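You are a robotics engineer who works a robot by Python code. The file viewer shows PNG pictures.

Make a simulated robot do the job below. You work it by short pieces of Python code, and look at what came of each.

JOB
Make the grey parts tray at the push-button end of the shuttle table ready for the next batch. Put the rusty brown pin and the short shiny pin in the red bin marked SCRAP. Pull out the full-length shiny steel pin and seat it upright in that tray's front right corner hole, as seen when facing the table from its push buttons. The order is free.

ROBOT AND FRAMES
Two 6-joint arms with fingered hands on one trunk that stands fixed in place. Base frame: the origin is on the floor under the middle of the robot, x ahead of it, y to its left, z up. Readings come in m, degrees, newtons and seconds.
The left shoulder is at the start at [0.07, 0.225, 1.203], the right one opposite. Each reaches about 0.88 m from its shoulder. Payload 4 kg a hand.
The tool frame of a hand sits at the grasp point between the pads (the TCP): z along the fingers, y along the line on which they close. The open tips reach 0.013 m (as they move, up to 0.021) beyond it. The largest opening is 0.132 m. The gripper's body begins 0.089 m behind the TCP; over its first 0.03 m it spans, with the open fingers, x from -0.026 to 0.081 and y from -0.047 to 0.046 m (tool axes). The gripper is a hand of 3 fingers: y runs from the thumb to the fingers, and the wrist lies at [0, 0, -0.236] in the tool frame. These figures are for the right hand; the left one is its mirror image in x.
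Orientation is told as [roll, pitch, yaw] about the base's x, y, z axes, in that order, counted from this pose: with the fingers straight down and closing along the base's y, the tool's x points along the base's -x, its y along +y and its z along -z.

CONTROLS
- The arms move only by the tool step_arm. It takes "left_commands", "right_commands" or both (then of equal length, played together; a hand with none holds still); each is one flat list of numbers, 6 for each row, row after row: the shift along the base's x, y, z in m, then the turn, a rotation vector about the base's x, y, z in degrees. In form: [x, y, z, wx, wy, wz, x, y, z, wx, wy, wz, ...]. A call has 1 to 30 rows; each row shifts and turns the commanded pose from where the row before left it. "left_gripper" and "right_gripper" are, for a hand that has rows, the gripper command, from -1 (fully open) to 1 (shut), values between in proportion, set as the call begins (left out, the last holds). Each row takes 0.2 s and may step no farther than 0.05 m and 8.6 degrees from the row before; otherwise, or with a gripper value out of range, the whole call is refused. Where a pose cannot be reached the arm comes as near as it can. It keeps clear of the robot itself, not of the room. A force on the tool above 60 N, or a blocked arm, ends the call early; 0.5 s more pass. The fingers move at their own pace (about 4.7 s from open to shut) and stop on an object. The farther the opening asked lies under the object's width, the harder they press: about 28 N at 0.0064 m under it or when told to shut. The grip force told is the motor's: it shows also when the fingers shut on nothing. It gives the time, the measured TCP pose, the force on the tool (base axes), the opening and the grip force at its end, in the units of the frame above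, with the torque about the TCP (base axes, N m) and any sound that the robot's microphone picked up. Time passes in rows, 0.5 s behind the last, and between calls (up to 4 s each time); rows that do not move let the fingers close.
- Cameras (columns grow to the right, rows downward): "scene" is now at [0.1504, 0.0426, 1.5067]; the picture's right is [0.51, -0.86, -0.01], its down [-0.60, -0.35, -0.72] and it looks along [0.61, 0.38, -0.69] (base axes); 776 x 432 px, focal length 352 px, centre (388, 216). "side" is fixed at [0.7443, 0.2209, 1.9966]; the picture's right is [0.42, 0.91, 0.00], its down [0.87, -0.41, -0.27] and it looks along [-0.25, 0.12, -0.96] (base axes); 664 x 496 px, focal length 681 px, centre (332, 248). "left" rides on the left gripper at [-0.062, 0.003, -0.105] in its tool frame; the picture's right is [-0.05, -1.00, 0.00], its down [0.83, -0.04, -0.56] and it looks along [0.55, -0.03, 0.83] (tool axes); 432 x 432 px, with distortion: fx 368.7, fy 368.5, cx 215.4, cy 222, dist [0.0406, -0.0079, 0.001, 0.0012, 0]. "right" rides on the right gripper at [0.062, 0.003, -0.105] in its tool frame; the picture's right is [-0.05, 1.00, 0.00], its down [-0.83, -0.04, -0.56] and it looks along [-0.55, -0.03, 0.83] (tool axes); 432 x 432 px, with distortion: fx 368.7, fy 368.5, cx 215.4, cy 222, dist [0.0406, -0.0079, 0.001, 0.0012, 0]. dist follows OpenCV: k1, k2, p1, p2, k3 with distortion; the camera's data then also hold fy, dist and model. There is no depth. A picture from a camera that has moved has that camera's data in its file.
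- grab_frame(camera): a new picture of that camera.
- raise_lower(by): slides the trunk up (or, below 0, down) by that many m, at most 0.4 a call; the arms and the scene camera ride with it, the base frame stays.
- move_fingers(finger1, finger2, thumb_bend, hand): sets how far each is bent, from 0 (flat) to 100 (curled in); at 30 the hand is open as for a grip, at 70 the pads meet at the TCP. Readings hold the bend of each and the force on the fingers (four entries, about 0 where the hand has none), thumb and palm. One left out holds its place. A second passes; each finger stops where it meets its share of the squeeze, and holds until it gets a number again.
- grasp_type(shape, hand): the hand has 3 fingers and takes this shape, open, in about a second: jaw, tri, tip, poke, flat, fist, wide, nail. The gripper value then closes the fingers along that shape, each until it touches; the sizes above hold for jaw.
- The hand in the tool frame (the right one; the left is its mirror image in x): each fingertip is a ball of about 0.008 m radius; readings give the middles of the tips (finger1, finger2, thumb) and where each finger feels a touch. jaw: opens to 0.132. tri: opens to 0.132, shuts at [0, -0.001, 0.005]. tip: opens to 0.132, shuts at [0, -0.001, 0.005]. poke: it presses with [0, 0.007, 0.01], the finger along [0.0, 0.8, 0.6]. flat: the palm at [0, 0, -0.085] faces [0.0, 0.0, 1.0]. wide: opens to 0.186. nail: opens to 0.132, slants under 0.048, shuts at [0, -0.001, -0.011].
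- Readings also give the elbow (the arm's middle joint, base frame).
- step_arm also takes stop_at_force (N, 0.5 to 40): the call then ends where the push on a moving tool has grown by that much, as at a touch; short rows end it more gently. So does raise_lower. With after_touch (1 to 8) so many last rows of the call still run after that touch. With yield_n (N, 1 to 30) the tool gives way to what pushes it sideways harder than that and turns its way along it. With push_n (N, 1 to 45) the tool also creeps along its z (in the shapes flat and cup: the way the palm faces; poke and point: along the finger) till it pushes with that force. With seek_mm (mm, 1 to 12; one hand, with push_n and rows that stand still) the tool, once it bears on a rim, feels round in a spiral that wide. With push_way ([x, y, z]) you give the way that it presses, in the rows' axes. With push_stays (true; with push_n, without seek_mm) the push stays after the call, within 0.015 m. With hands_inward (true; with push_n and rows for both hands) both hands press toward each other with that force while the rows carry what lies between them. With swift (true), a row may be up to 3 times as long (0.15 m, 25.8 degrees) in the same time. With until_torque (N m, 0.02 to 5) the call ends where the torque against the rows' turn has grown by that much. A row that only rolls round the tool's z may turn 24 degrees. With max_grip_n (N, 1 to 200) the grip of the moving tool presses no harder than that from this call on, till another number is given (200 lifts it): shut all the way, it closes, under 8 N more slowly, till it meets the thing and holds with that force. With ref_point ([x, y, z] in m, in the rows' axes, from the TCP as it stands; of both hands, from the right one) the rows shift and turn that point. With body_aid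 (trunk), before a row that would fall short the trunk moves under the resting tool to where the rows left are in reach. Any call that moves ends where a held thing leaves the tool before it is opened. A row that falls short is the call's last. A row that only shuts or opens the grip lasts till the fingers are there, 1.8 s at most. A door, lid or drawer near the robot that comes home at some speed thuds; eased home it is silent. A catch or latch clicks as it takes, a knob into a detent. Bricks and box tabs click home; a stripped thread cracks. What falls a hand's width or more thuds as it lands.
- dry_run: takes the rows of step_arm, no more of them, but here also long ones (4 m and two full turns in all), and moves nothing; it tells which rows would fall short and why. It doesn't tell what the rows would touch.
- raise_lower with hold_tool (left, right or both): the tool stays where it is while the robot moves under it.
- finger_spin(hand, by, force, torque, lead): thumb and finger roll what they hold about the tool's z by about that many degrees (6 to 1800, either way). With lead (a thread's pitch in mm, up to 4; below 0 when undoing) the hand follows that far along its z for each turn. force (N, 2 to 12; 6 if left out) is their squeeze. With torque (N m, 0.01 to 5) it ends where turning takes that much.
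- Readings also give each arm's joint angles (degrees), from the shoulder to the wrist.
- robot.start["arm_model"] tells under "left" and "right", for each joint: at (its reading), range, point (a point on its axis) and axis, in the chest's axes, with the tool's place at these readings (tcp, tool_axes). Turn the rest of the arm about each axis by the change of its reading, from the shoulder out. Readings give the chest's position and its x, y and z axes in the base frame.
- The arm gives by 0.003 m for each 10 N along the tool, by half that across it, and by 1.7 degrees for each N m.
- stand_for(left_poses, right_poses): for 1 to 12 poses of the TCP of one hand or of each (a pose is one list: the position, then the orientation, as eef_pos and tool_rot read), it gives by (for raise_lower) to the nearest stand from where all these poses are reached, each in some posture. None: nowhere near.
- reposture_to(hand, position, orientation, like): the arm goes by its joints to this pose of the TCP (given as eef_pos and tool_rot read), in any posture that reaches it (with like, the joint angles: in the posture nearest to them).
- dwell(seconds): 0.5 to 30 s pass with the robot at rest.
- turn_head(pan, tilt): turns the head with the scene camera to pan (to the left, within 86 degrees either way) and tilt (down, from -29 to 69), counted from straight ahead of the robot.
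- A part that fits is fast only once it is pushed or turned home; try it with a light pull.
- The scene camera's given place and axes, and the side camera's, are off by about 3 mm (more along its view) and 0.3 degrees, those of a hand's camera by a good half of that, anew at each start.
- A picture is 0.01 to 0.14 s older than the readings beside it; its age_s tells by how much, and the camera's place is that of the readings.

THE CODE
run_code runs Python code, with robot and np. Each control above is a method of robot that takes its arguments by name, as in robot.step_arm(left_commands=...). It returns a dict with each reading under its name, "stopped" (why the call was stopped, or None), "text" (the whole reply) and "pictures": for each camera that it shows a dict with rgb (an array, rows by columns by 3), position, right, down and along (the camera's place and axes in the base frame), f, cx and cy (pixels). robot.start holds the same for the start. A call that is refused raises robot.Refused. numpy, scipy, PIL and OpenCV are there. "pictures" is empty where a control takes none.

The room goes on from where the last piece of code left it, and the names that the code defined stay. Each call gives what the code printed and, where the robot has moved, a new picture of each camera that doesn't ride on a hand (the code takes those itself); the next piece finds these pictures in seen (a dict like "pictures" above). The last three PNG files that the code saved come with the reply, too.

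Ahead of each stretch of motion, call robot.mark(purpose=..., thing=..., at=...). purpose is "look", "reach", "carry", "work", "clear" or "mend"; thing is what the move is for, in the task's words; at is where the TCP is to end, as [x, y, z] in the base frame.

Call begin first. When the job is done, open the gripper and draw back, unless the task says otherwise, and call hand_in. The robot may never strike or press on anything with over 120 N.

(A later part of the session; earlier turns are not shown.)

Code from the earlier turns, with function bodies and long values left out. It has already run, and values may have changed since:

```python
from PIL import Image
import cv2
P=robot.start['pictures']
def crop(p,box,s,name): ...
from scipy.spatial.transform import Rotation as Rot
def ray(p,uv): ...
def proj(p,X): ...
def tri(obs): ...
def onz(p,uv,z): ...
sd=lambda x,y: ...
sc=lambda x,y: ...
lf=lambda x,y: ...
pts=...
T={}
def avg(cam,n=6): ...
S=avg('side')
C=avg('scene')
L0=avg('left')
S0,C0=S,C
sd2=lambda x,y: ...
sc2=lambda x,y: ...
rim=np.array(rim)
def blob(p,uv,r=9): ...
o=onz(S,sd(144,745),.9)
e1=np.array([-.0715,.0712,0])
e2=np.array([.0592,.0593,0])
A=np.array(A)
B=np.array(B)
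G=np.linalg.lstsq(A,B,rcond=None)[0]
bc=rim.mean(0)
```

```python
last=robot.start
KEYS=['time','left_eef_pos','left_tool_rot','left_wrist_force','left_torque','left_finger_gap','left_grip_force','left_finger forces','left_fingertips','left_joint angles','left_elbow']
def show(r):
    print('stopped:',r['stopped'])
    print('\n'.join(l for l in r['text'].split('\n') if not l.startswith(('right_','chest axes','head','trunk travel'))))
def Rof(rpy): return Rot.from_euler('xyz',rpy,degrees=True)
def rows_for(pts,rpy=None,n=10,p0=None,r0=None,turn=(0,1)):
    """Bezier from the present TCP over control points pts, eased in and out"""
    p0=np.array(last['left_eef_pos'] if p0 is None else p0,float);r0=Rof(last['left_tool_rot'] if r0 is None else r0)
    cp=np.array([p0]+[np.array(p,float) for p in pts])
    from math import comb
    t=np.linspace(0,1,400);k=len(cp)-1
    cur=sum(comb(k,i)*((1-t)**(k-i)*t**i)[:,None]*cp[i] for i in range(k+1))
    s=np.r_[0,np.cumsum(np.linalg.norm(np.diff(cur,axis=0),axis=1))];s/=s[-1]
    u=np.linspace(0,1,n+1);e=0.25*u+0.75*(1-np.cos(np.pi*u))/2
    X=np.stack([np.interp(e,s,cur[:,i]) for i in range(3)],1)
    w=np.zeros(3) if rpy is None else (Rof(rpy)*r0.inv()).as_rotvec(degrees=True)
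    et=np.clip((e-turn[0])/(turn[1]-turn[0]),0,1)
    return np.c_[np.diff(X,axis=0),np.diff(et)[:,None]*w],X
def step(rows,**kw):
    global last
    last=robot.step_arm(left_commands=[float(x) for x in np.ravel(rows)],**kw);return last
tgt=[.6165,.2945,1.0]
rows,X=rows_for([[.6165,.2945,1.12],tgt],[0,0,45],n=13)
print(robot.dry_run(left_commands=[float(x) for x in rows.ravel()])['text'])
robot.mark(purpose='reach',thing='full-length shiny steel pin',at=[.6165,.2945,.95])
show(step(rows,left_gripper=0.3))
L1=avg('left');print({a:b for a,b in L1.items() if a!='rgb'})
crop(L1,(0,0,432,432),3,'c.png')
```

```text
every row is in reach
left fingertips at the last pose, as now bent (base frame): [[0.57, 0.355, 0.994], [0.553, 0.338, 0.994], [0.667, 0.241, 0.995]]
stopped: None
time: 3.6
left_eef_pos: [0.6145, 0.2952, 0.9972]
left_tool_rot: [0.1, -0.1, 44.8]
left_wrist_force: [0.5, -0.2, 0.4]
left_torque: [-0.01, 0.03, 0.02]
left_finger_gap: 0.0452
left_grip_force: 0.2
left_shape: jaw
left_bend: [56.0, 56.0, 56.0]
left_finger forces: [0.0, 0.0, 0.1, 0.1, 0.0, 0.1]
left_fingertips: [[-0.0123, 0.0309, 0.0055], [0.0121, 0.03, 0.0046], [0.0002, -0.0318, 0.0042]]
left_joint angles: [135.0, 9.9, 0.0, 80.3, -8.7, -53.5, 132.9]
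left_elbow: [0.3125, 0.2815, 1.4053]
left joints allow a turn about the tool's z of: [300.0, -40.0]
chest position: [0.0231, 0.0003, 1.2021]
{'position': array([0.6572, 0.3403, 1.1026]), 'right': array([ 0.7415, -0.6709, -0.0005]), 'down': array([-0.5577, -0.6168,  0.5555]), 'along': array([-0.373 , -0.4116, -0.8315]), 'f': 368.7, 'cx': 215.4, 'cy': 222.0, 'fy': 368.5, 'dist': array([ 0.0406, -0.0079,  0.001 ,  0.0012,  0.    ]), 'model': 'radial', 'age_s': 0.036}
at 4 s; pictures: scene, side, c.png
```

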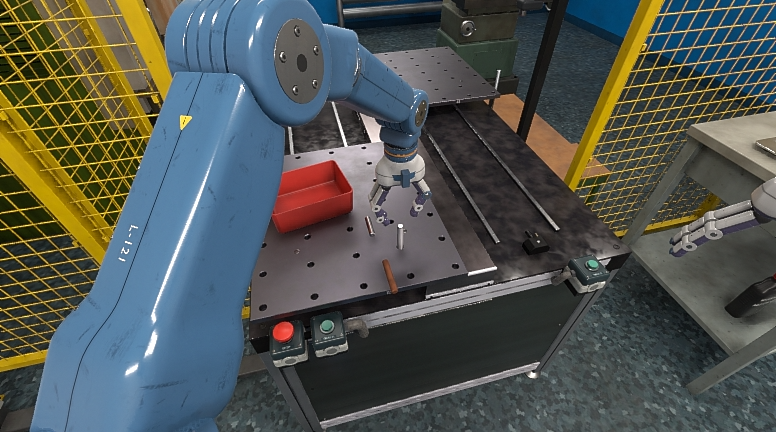

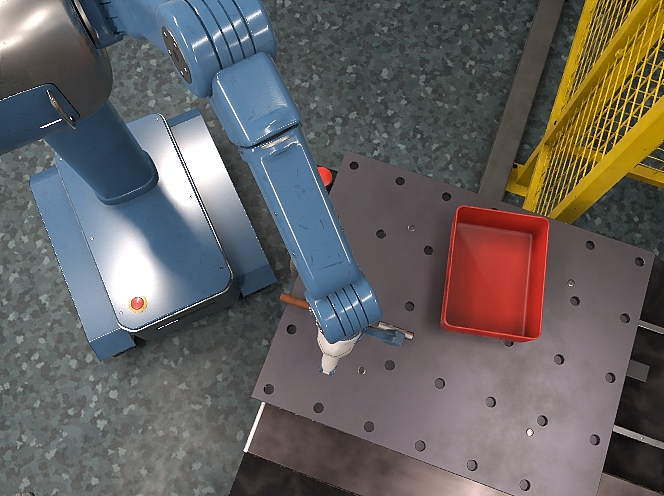

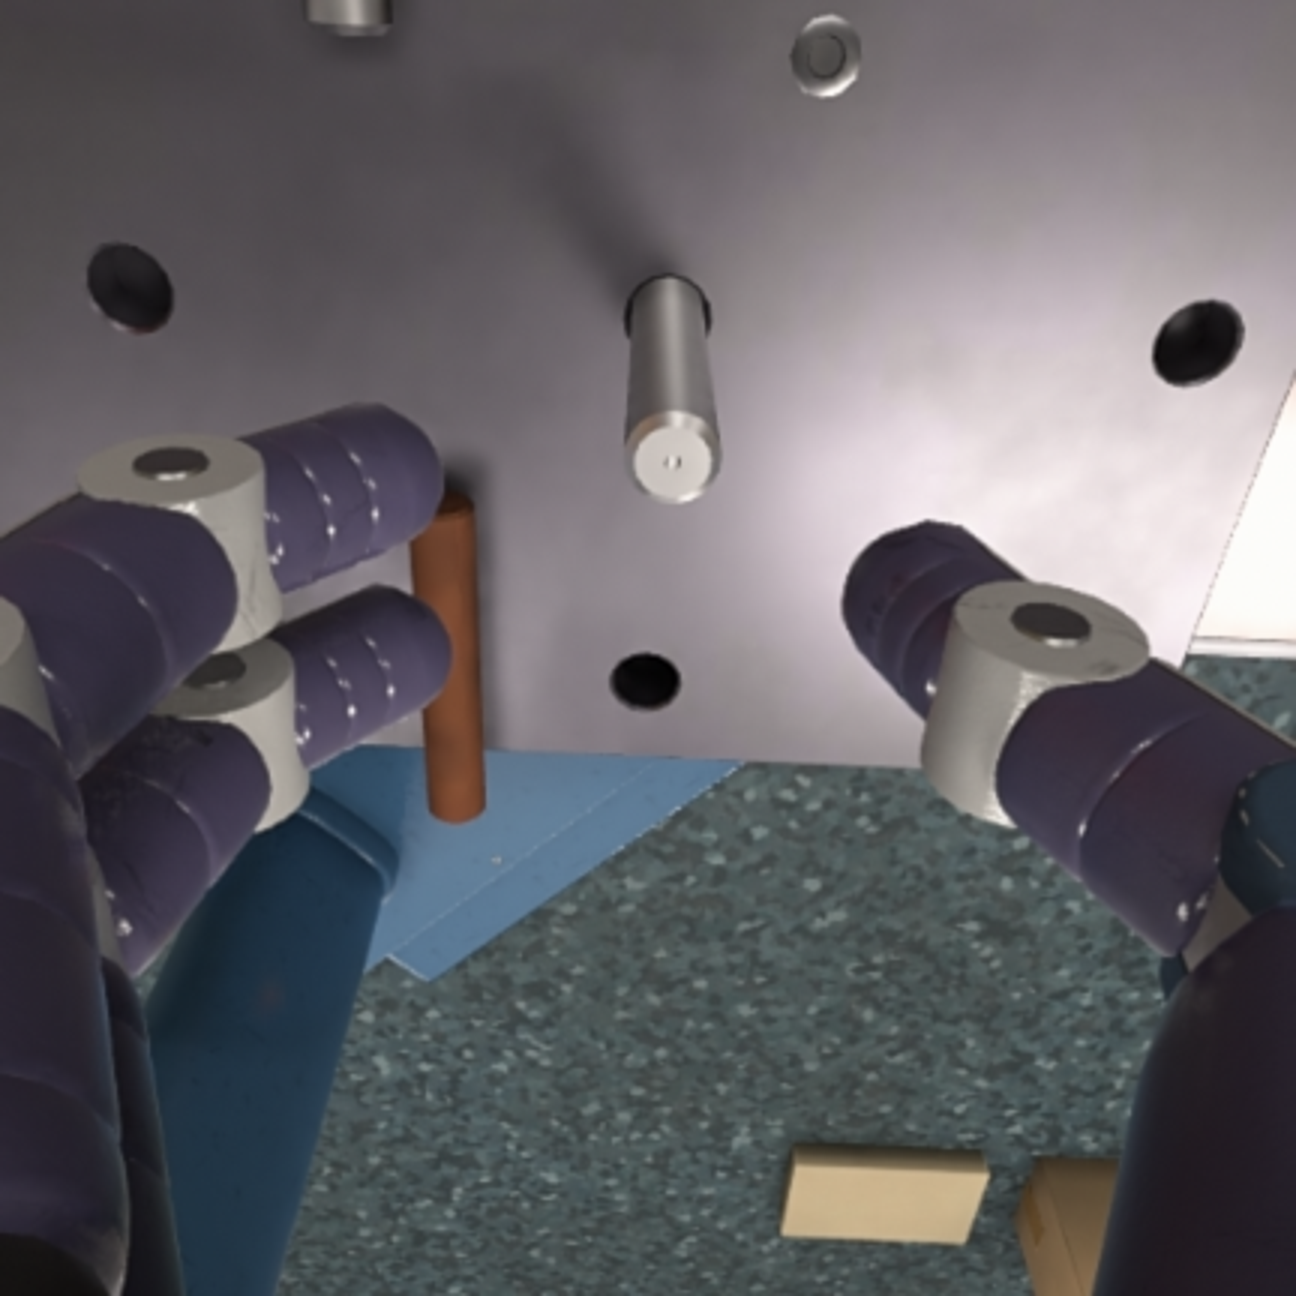

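```python
l3=lambda x,y:(x/3-.5,y/3-.5)
hs={(2,1):l3(130,287),(0,1):l3(1198,342),(1,0):l3(645,680)}
for k in hs:
    r=blob(L1,hs[k],r=22);print(k,hs[k],r);hs[k]=r[0]
hs[(1,1)]=l3(668,316)
for z in (.897,.9,.903):
    print(z,{k:onz(L1,v,z)[:2] for k,v in hs.items()},np.linalg.norm(onz(L1,hs[(2,1)],z)-onz(L1,hs[(0,1)],z))/2)
print('grid',{k:np.array([1,*k])@G for k in hs})
for z in (.965,.968,.97): print('top',onz(L1,l3(672,462),z), 'dia',np.linalg.norm(onz(L1,l3(625,455),z-.002)-onz(L1,l3(720,459),z-.002)))
print('hole dia',np.linalg.norm(onz(L1,l3(624,314),.9)-onz(L1,l3(712,318),.9)))
print('rust',onz(L1,l3(443,515),.907),onz(L1,l3(456,800),.907),np.linalg.norm(onz(L1,l3(412,550),.907)-onz(L1,l3(476,552),.907)))
print('short',onz(L1,l3(348,12),.907))
print(tri([(L1,hs[(1,0)]),(L0,blob(L0,lf(417,72),14)[0])]),tri([(L1,hs[(2,1)]),(L0,blob(L0,lf(160,82),14)[0])]))
print([onz(L0,blob(L0,lf(*q),14)[0],.9) for q in [(417,72),(160,82),(284,207)]])
def tool2base(r,v):
    return np.array(r['left_eef_pos'])+Rof(r['left_tool_rot']).apply(np.array(v)*[-1,1,-1])
from PIL import ImageDraw
im=Image.fromarray(L1['rgb']).resize((1296,1296),Image.BICUBIC);d=ImageDraw.Draw(im)
camT=dict(L1);camT.update(position=np.array([-.062,.003,-.105]))
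Rm=Rof(last['left_tool_rot']).as_matrix()@np.diag([-1,1,-1])
for k in('right','down','along'):camT[k]=Rm.T@L1[k]
print(camT['right'],camT['down'],camT['along'])
for t in last['left_fingertips']:
    u,v=(proj(camT,t)+.5)*3;rr=3*368.7*.008/((np.array(t)-camT['position'])@camT['along']);d.ellipse([u-rr,v-rr,u+rr,v+rr],outline='yellow')
im.save('c.png')
g=robot.grab_frame(camera='left');print(g.keys())
```

```text
(2, 1) (42.833333333333336, 95.16666666666667) (array([43.1138, 95.2534]), 24.0537052154541, 32.77487564086914, np.float64(58.0))
(0, 1) (398.8333333333333, 113.5) (array([398.7729, 113.8359]), 24.386735916137695, 33.0279541015625, np.float64(181.66666666666669))
(1, 0) (214.5, 226.16666666666666) (array([214.7466, 226.6849]), 18.403268814086914, 22.884057998657227, np.float64(126.00000000000001))
0.897 {(2, 1): array([0.5512, 0.3622]), (0, 1): array([0.6888, 0.224 ]), (1, 0): array([0.5621, 0.236 ]), (1, 1): array([0.6199, 0.2937])} 0.0975369065797395
0.9 {(2, 1): array([0.5527, 0.3619]), (0, 1): array([0.6883, 0.2257]), (1, 0): array([0.5635, 0.2375]), (1, 1): array([0.6205, 0.2944])} 0.09611370268995731
0.903 {(2, 1): array([0.5543, 0.3616]), (0, 1): array([0.6879, 0.2274]), (1, 0): array([0.5649, 0.239 ]), (1, 1): array([0.621 , 0.2951])} 0.09469049880017516
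grid {(2, 1): array([0.5462, 0.3655]), (0, 1): array([0.6892, 0.2224]), (1, 0): array([0.5584, 0.2346]), (1, 1): array([0.6177, 0.2939])}
top [0.6199 0.2944 0.965 ] dia 0.012796308704529809
top [0.6207 0.2954 0.968 ] dia 0.012521316397125818
top [0.6213 0.2961 0.97  ] dia 0.0123379881921899
hole dia 0.0159643880826118
rust [0.5639 0.2967 0.907 ] [0.5119 0.2459 0.907 ] 0.012643238333990694
short [0.6157 0.3621 0.907 ]
(array([0.5561, 0.2317, 0.8871]), [0.0016, 0.0016]) (array([0.5428, 0.3651, 0.8827]), [0.0016, 0.0016])
[array([0.5564, 0.2324, 0.9   ]), array([0.5447, 0.361 , 0.9   ]), array([0.4864, 0.3028, 0.9   ])]
[-0.0534 -0.9985 -0.0011] [ 0.8294 -0.0437 -0.557 ] [ 0.5561 -0.0307  0.8305]
dict_keys(['stopped', 'text', 'taken', 'pictures'])
at 4 s; pictures: c.png
```

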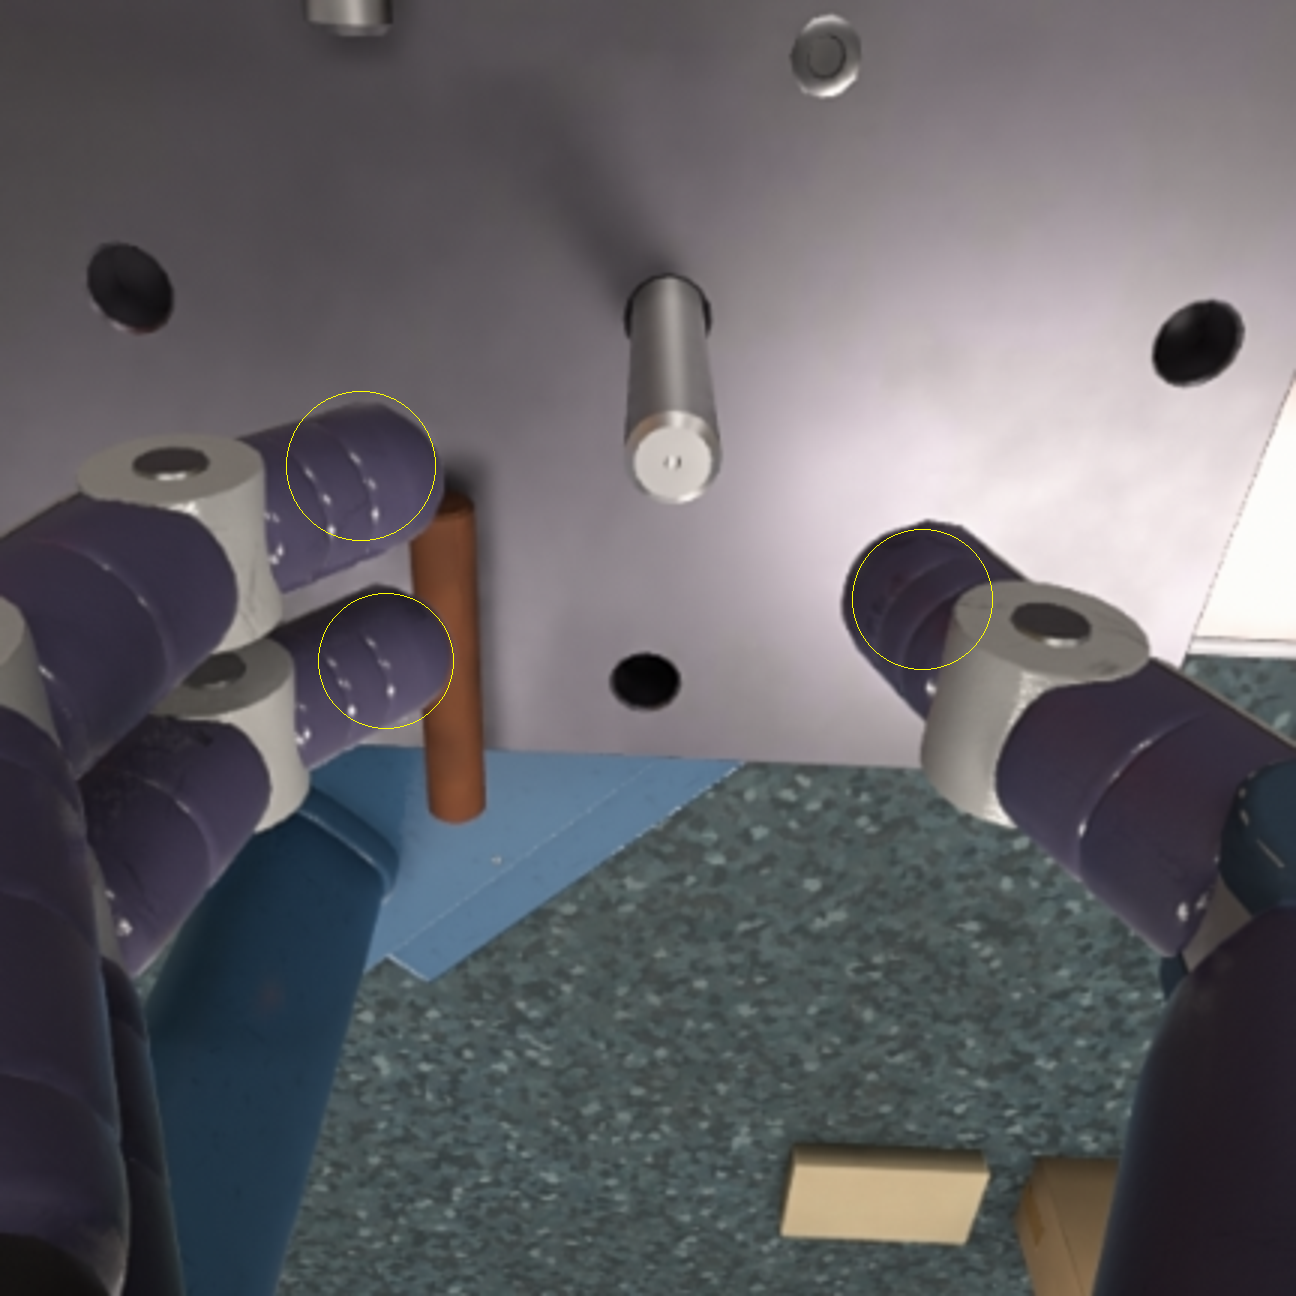

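```python
from scipy.optimize import least_squares
def find_holes(p,pred,r,lo,hi,skip=()):
    out={}
    for i in range(5):
        for j in range(7):
            if (i,j) in skip: continue
            X=pred(i,j)
            if (X-p['position'])@p['along']<.05: continue
            uv=proj(p,X)
            if not(r<uv[0]<p['rgb'].shape[1]-r-1 and r<uv[1]<p['rgb'].shape[0]-r-1): continue
            b=blob(p,uv,r)
            if b: b=blob(p,b[0],r) if np.linalg.norm(b[0]-uv)<r else None
            if b and b[3]>15 and lo<b[2]<hi: out[(i,j)]=b[0]
    return out
pred=lambda i,j:np.r_[np.array([1,i,j])@G,.9]
oS=find_holes(S0,pred,9,8,11.5,skip=[(1,1),(1,0),(2,0)])
oC=find_holes(C0,lambda i,j:pred(i,j)+[-.002,.003,0],7,4,10.5,skip=[(1,1)])
oL0={k:blob(L0,lf(*q),13)[0] for k,q in {(1,0):(417,72),(2,1):(160,82),(2,0):(284,207),(3,1):(50,215),(3,0):(173,319)}.items()}
oL1=dict(hs)
print(len(oS),len(oC),oC.keys())
views=[('side',S0,oS,.2),('scene',C0,oC,.3),('left',L0,oL0,.3),('left',L1,oL1,.3)]
def adj(p,e):
    q=dict(p);M=np.stack([p['right'],p['down'],p['along']],1)
    q['position']=p['position']+M@e[:3]
    M2=M@Rot.from_rotvec(e[3:6],degrees=True).as_matrix()
    q['right'],q['down'],q['along']=M2.T;return q
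def hole(x,i,j):
    a=np.radians(x[3]);return np.array([x[0],x[1],x[2]])+i*x[4]*np.array([-np.sin(a),np.cos(a),0])+j*x[5]*np.array([np.cos(a),np.sin(a),0])
idx={'side':6,'scene':12,'left':18}
def solve(views,zprior=None):
    def res(x):
        r=[]
        for n,(c,p,o,s) in enumerate(views):
            e=x[idx[c]:idx[c]+6]+x[24+6*n:30+6*n]
            q=adj(p,e)
            for k,uv in o.items(): r+=list((proj(q,hole(x,*k))-uv)/s)
            r+=list(x[24+6*n:30+6*n]/[.0004,.0004,.0004,.07,.07,.07])
        for c,i in idx.items():
            r+=list(x[i:i+6]/(np.array([.003,.003,.006,.3,.3,.3])*(.55 if c=='left' else 1)))
        if zprior: r.append((x[2]-zprior[0])/zprior[1])
        return np.array(r)
    x0=np.r_[.63,.163,.895,45,.1012,.084,np.zeros(18+6*len(views))]
    s=least_squares(res,x0,loss='soft_l1',x_scale='jac')
    cov=np.linalg.inv(s.jac.T@s.jac)
    print('tray',s.x[:6],np.sqrt(np.diag(cov))[:6]);print(s.x[6:].reshape(-1,6));print('rms',np.sqrt(np.mean(s.fun**2)),np.abs(s.fun).max())
    return s.x
x=solve(views)
cams=[adj(p,x[idx[c]:idx[c]+6]+x[24+6*n:30+6*n]) for n,(c,p,o,s) in enumerate(views)]
print('pin hole',hole(x,1,1),'corner',hole(x,0,0))
print('top',tri([(cams[0],(250+815/9-.5,320+191/9-.5)),(cams[1],(380+246/12-.5,210+190/12-.5)),(cams[3],l3(672,462))]))
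```

```text
19 20 dict_keys([(0, 0), (0, 1), (0, 2), (0, 3), (0, 4), (0, 5), (1, 0), (1, 2), (1, 3), (1, 4), (1, 5), (2, 0), (2, 1), (2, 2), (3, 0), (3, 1), (4, 0), (4, 1), (4, 2), (4, 3)])
tray [ 0.6312  0.1621  0.8891 44.9057  0.1024  0.0849] [0.0013 0.0013 0.0029 0.1476 0.0004 0.0004]
[[ 0.0006  0.0002 -0.0031 -0.083   0.0244  0.0697]
 [ 0.0025  0.002  -0.0011 -0.2559  0.0819  0.126 ]
 [-0.0008 -0.0007 -0.0032  0.2372 -0.1308 -0.0499]
 [ 0.      0.     -0.     -0.0044  0.0013  0.0037]
 [ 0.      0.     -0.     -0.0107  0.0043  0.0064]
 [ 0.     -0.0001  0.0001  0.015   0.0048  0.0209]
 [-0.0001  0.     -0.0001  0.0098 -0.0247 -0.0314]]
rms 0.42016369539620324 2.14364420893394
pin hole [0.619  0.2945 0.8891] corner [0.6312 0.1621 0.8891]
top (array([0.6189, 0.2944, 0.9591]), [0.0003, 0.0002, 0.0004])
at 4 s; pictures: none, as the robot has not moved
```

```python
Mt=np.stack([camT['right'],camT['down'],camT['along']],1)
Mt0=(Rof(robot.start['left_tool_rot']).as_matrix()@np.diag([-1,1,-1])).T@np.stack([L0['right'],L0['down'],L0['along']],1)
print(Mt,Mt0)
Mt=Rot.from_matrix((Mt+Mt0)/2).as_matrix()
def pose_from_cam(p):
    R=np.stack([p['right'],p['down'],p['along']],1)@Mt.T
    return p['position']-R@np.array([-.0625,.0025,-.1055]),Rot.from_matrix(R@np.diag([-1,1,-1])).as_euler('xyz',degrees=True)
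print(pose_from_cam(L0),pose_from_cam(L1))
p0,r0=pose_from_cam(L1)
p0=(p0+np.array(last['left_eef_pos']))/2
tgt=[.6208,.2926,.943]
rows,X=rows_for([[tgt[0],tgt[1],.975],tgt],[0,0,45],n=6,p0=p0,r0=r0)
robot.mark(purpose='reach',thing='full-length shiny steel pin',at=tgt)
show(step(rows,left_gripper=0.55))
L2=avg('left');print(pose_from_cam(L2))
crop(L2,(0,0,432,432),3,'c.png')
```

```text
[[-0.0534  0.8294  0.5561]
 [-0.9985 -0.0437 -0.0307]
 [-0.0011 -0.557   0.8305]] [[-0.0528  0.8291  0.5566]
 [-0.9987 -0.0442 -0.0287]
 [ 0.0008 -0.5574  0.8304]]
(array([0.5474, 0.2252, 1.2057]), array([ 0.0551,  0.1134, -0.0188])) (array([0.6147, 0.2947, 0.997 ]), array([ 0.0448, -0.1135, 44.8188]))
stopped: None
time: 5.3
left_eef_pos: [0.6203, 0.2918, 0.9438]
left_tool_rot: [0.2, 0.3, 45.4]
left_wrist_force: [-0.1, -0.3, -0.1]
left_torque: [0.04, 0.03, -0.03]
left_finger_gap: 0.0285
left_grip_force: 0.1
left_shape: jaw
left_bend: [61.0, 61.0, 61.0]
left_finger forces: [0.1, 0.0, 0.0, 0.0, 0.0, 0.1]
left_fingertips: [[-0.0121, 0.0232, 0.0058], [0.0116, 0.0234, 0.0061], [-0.0007, -0.023, 0.0049]]
left_joint angles: [128.5, 9.4, 0.0, 78.9, -7.6, -48.7, 132.9]
left_elbow: [0.3386, 0.2781, 1.3771]
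left joints allow a turn about the tool's z of: [300.0, -40.0]
chest position: [0.023, 0.0002, 1.2021]
(array([0.6182, 0.291 , 0.945 ]), array([ 0.2341,  0.1182, 45.2335]))
at 5 s; pictures: scene, side, c.png
```

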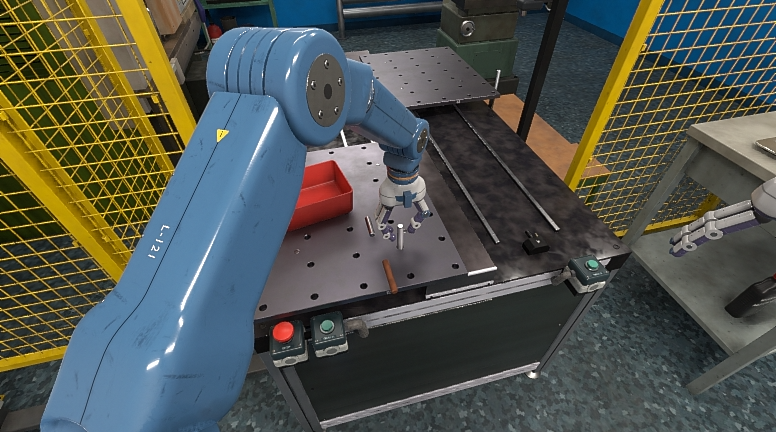

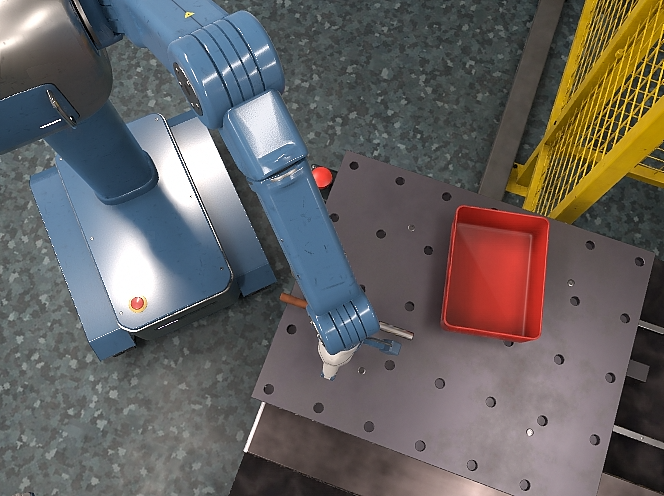

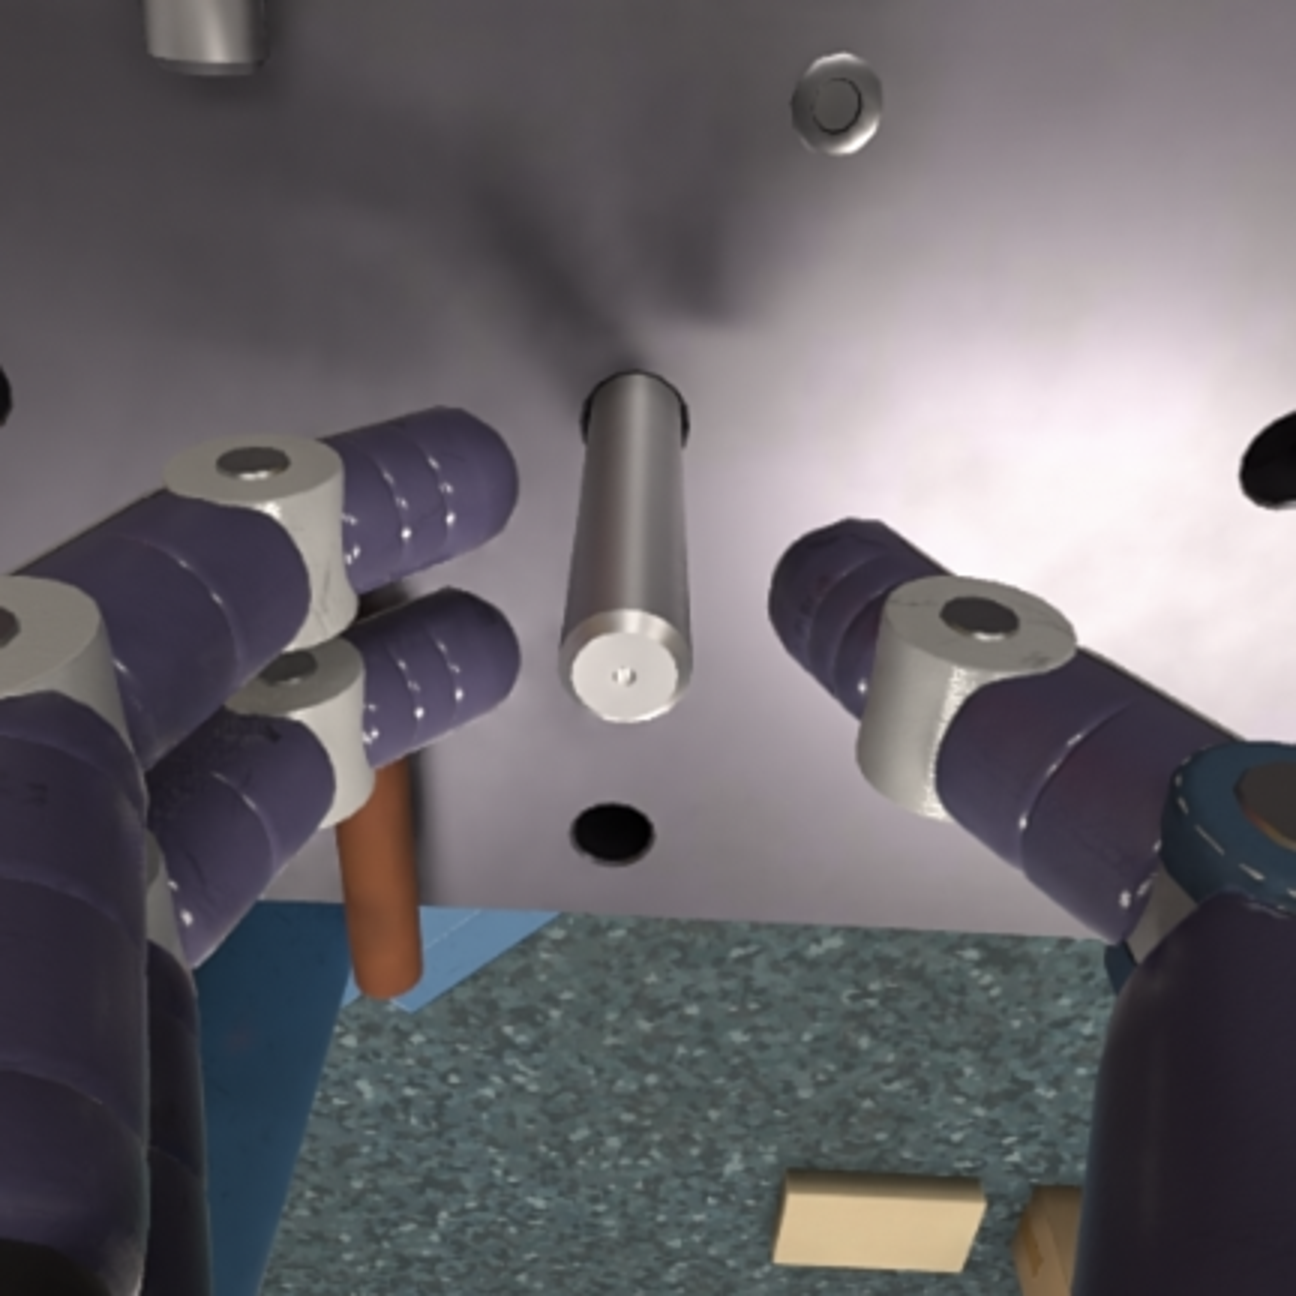

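```python
oL2={(1,0):blob(L2,l3(612,833),22)[0],(1,1):l3(635,420)}
views.append(('left',L2,oL2,.4))
def solve(views,zprior=None):
    def res(x):
        r=[]
        for n,(c,p,o,s) in enumerate(views):
            e=x[idx[c]:idx[c]+6]+x[24+6*n:30+6*n]
            q=adj(p,e)
            for k,uv in o.items(): r+=list((proj(q,hole(x,*k))-uv)/s)
            r+=list(x[24+6*n:30+6*n]/[.0007,.0007,.0007,.1,.1,.1])
        for c,i in idx.items():
            r+=list(x[i:i+6]/(np.array([.003,.003,.006,.3,.3,.3])*(.55 if c=='left' else 1)))
        if zprior: r.append((x[2]-zprior[0])/zprior[1])
        return np.array(r)
    x0=np.r_[.63,.163,.89,45,.1012,.084,np.zeros(18+6*len(views))]
    s=least_squares(res,x0,loss='soft_l1',x_scale='jac')
    cov=np.linalg.inv(s.jac.T@s.jac)
    print('tray',s.x[:6],np.sqrt(np.diag(cov))[:6]);print(s.x[6:].reshape(-1,6));print('rms',np.sqrt(np.mean(s.fun**2)),np.abs(s.fun).max())
    return s.x
x=solve(views)
cams=[adj(p,x[idx[c]:idx[c]+6]+x[24+6*n:30+6*n]) for n,(c,p,o,s) in enumerate(views)]
top,e=tri([(cams[0],(250+815/9-.5,320+191/9-.5)),(cams[1],(380+246/12-.5,210+190/12-.5)),(cams[3],l3(672,462)),(cams[4],l3(624,676))])
print(top,e,hole(x,1,1))
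p,r=pose_from_cam(adj(L2,x[48:54]));print(p,r)
def totool(X,p,r): return Rof(r).inv().apply(np.array(X)-p)*[-1,1,-1]
print('top in tool',totool(top,p,r),'base',totool(hole(x,1,1),p,r))
camT=dict(L2);camT['position']=np.array([-.0625,.0025,-.1055]);camT['right'],camT['down'],camT['along']=Mt.T
camTa=adj(camT,x[18:24])
im=Image.fromarray(L2['rgb']).resize((1296,1296),Image.BICUBIC);d=ImageDraw.Draw(im)
for cam,col in((camT,'yellow'),(camTa,'cyan')):
  for t,rad in zip([[-.012,.0228,.0055],[.012,.0228,.0055],[0,-.0235,.0043]],[.008,.008,.009]):
    u,v=(proj(cam,t)+.5)*3;rr=3*368.7*rad/((np.array(t)-cam['position'])@cam['along']);d.ellipse([u-rr,v-rr,u+rr,v+rr],outline=col)
im.crop((300,300,1000,900)).resize((1400,1200)).save('c.png')
```

```text
tray [ 0.6304  0.1621  0.8904 44.9243  0.102   0.0847] [0.0014 0.0014 0.0029 0.1518 0.0004 0.0004]
[[ 0.0002 -0.0001 -0.0008 -0.0767  0.0112  0.0513]
 [ 0.0026  0.0018 -0.0001 -0.2433  0.0674  0.108 ]
 [-0.0005 -0.0003 -0.0029  0.2016 -0.1422 -0.0553]
 [ 0.     -0.     -0.     -0.0083  0.0012  0.0056]
 [ 0.0001  0.0001 -0.     -0.0215  0.0073  0.0114]
 [ 0.     -0.0001  0.0002  0.0172  0.0067  0.0182]
 [-0.0004  0.0006 -0.0004 -0.004  -0.0599 -0.0624]
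 [ 0.0002 -0.0005  0.0001  0.0361  0.0052  0.0159]]
rms 0.41710100456595617 2.2125601070614684
[0.6182 0.2941 0.9601] [0.0004, 0.0002, 0.0003, 0.0001] [0.6183 0.2941 0.8904]
[0.6186 0.2912 0.9446] [ 0.2228  0.0815 45.223 ]
top in tool [-0.0017  0.0024 -0.0154] base [-0.0019  0.0021  0.0542]
at 5 s; pictures: c.png
```

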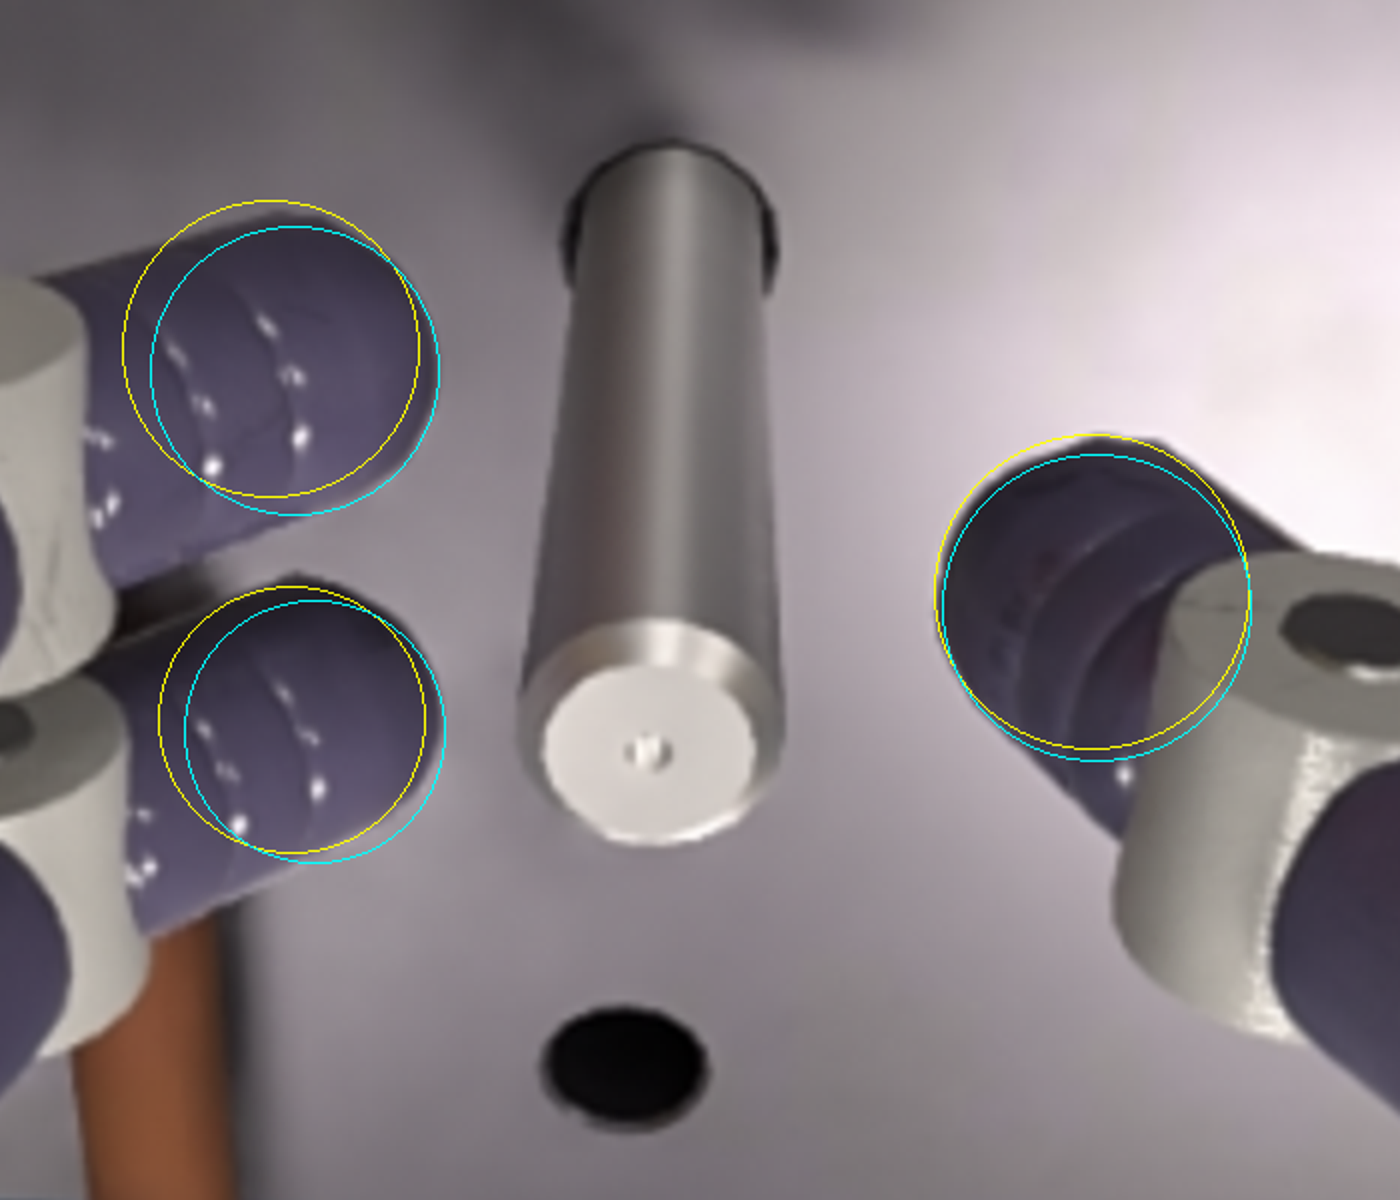

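```python
rows=np.zeros((6,6));rows[0,:3]=[.0012,.0008,-.002]
show(step(rows,left_gripper=1,max_grip_n=15))
L3=avg('left');print(pose_from_cam(L3))
crop(L3,(0,0,432,432),3,'c.png')
crop(avg('scene'),(350,170,480,290),8,'b.png')
```

```text
stopped: None
time: 6.8
left_eef_pos: [0.6206, 0.2927, 0.9439]
left_tool_rot: [0.2, 0.3, 45.4]
left_wrist_force: [-1.0, 0.9, -0.1]
left_mean force: [-0.1, 0.34, 0.25]
left_torque: [-0.02, 0.04, -0.01]
left_finger_gap: 0.0035
left_grip_force: 10.8
left_shape: jaw
left_bend: [71.0, 69.0, 68.0]
left_finger forces: [3.9, 6.8, 0.0, 0.1, 8.8, 0.1]
left_fingertips: [[-0.012, 0.0068, 0.0039], [0.0118, 0.0093, 0.0067], [0.0014, -0.0101, 0.0024]]
left_touch: [[-0.0055, 0.0037, 0.0044], [0.0064, 0.0068, 0.005], [-0.0002, -0.0042, 0.0042]]
left_joint angles: [128.2, 9.5, 0.0, 78.6, -7.6, -48.7, 132.8]
left_elbow: [0.3388, 0.2753, 1.3784]
left joints allow a turn about the tool's z of: [300.0, -40.0]
chest position: [0.0231, 0.0002, 1.202]
(array([0.6188, 0.2924, 0.9432]), array([ 0.2424,  0.14  , 45.307 ]))
at 7 s; pictures: scene, side, c.png, b.png
```

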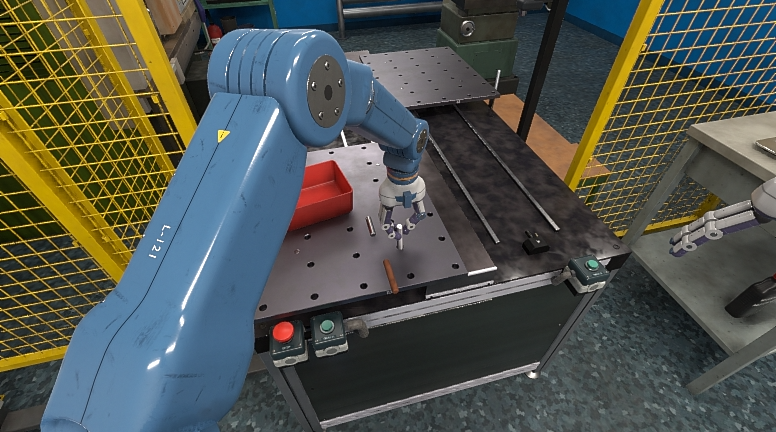

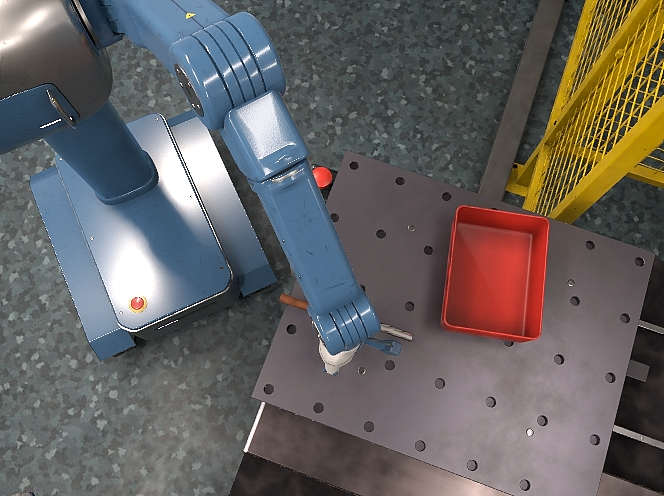

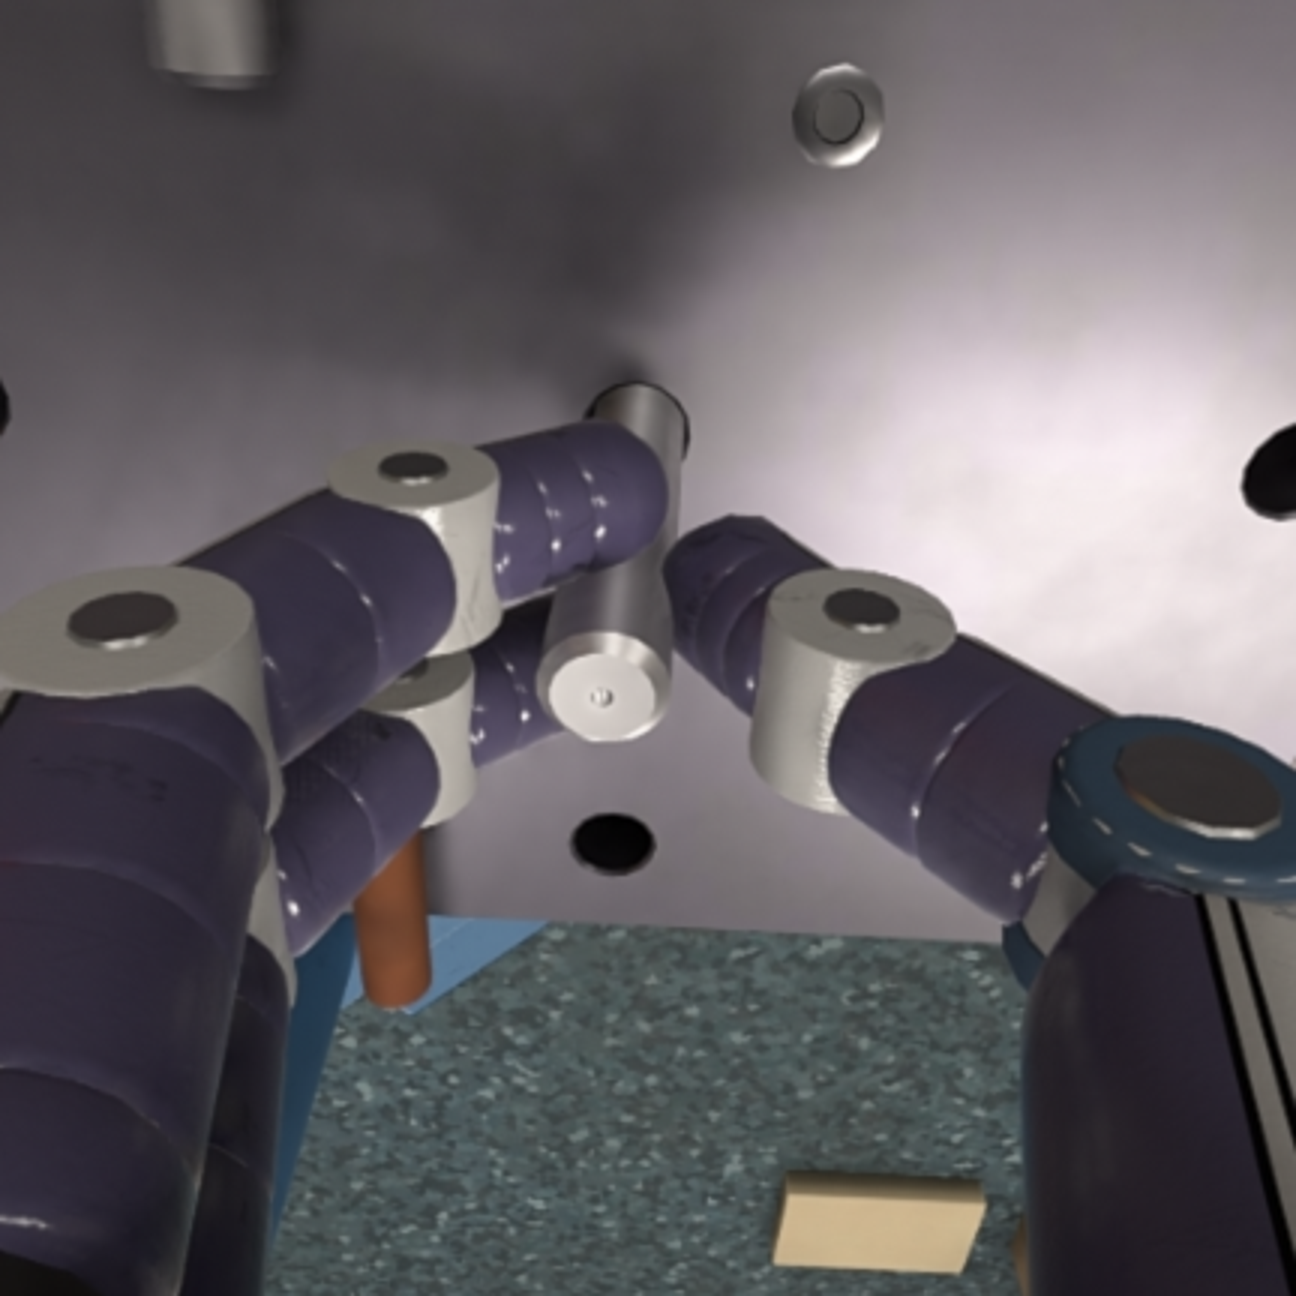

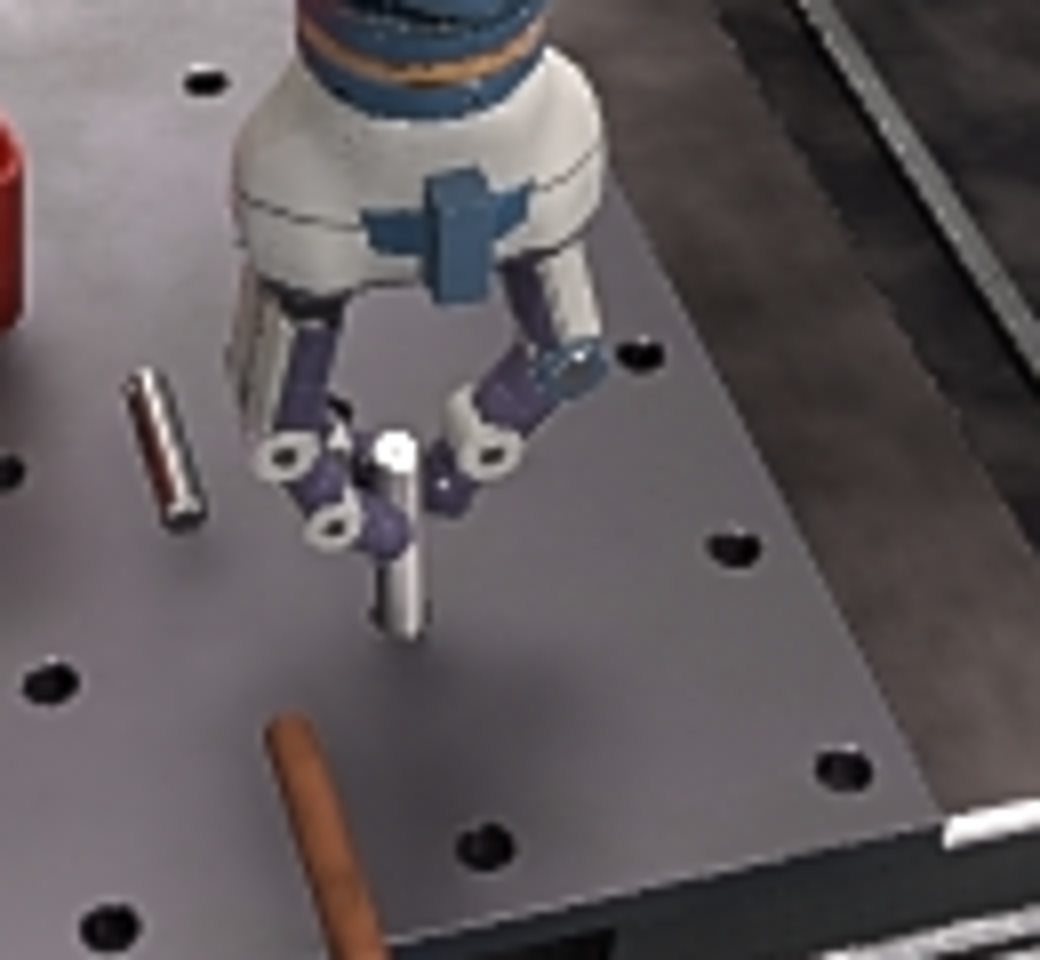

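```python
pg=np.array([.6197,.2925,.9435])
robot.mark(purpose='work',thing='full-length shiny steel pin',at=[.62,.2925,.979])
rows=np.zeros((7,6));rows[:,2]=[.002,.004,.005,.006,.007,.007,.004]
show(step(rows))
L4=avg('left');print(pose_from_cam(L4))
crop(L4,(0,0,432,432),3,'c.png')
C4=avg('scene');crop(C4,(350,170,480,290),8,'b.png')
```

```text
stopped: None
time: 9.2
left_eef_pos: [0.6228, 0.2927, 0.9804]
left_tool_rot: [0.2, 0.3, 45.4]
left_wrist_force: [-0.3, 0.7, -0.4]
left_torque: [-0.01, 0.01, 0.01]
left_finger_gap: 0.0024
left_grip_force: 15.5
left_shape: jaw
left_bend: [72.0, 69.0, 69.0]
left_finger forces: [4.8, 12.2, 0.0, 0.1, 11.5, 0.0]
left_fingertips: [[-0.0119, 0.0022, 0.0027], [0.0118, 0.0095, 0.0048], [-0.0002, -0.0087, 0.0022]]
left_touch: [[-0.0064, 0.0055, 0.0028], [0.0067, 0.0068, 0.0046], [0.0001, -0.0031, 0.0037]]
left_joint angles: [132.0, 9.4, 0.0, 78.4, -7.8, -52.6, 132.9]
left_elbow: [0.3287, 0.2766, 1.3952]
left joints allow a turn about the tool's z of: [300.0, -40.0]
chest position: [0.0231, 0.0002, 1.2021]
(array([0.6212, 0.2912, 0.9803]), array([ 0.1243, -0.0326, 45.2539]))
at 9 s; pictures: scene, side, c.png, b.png
```

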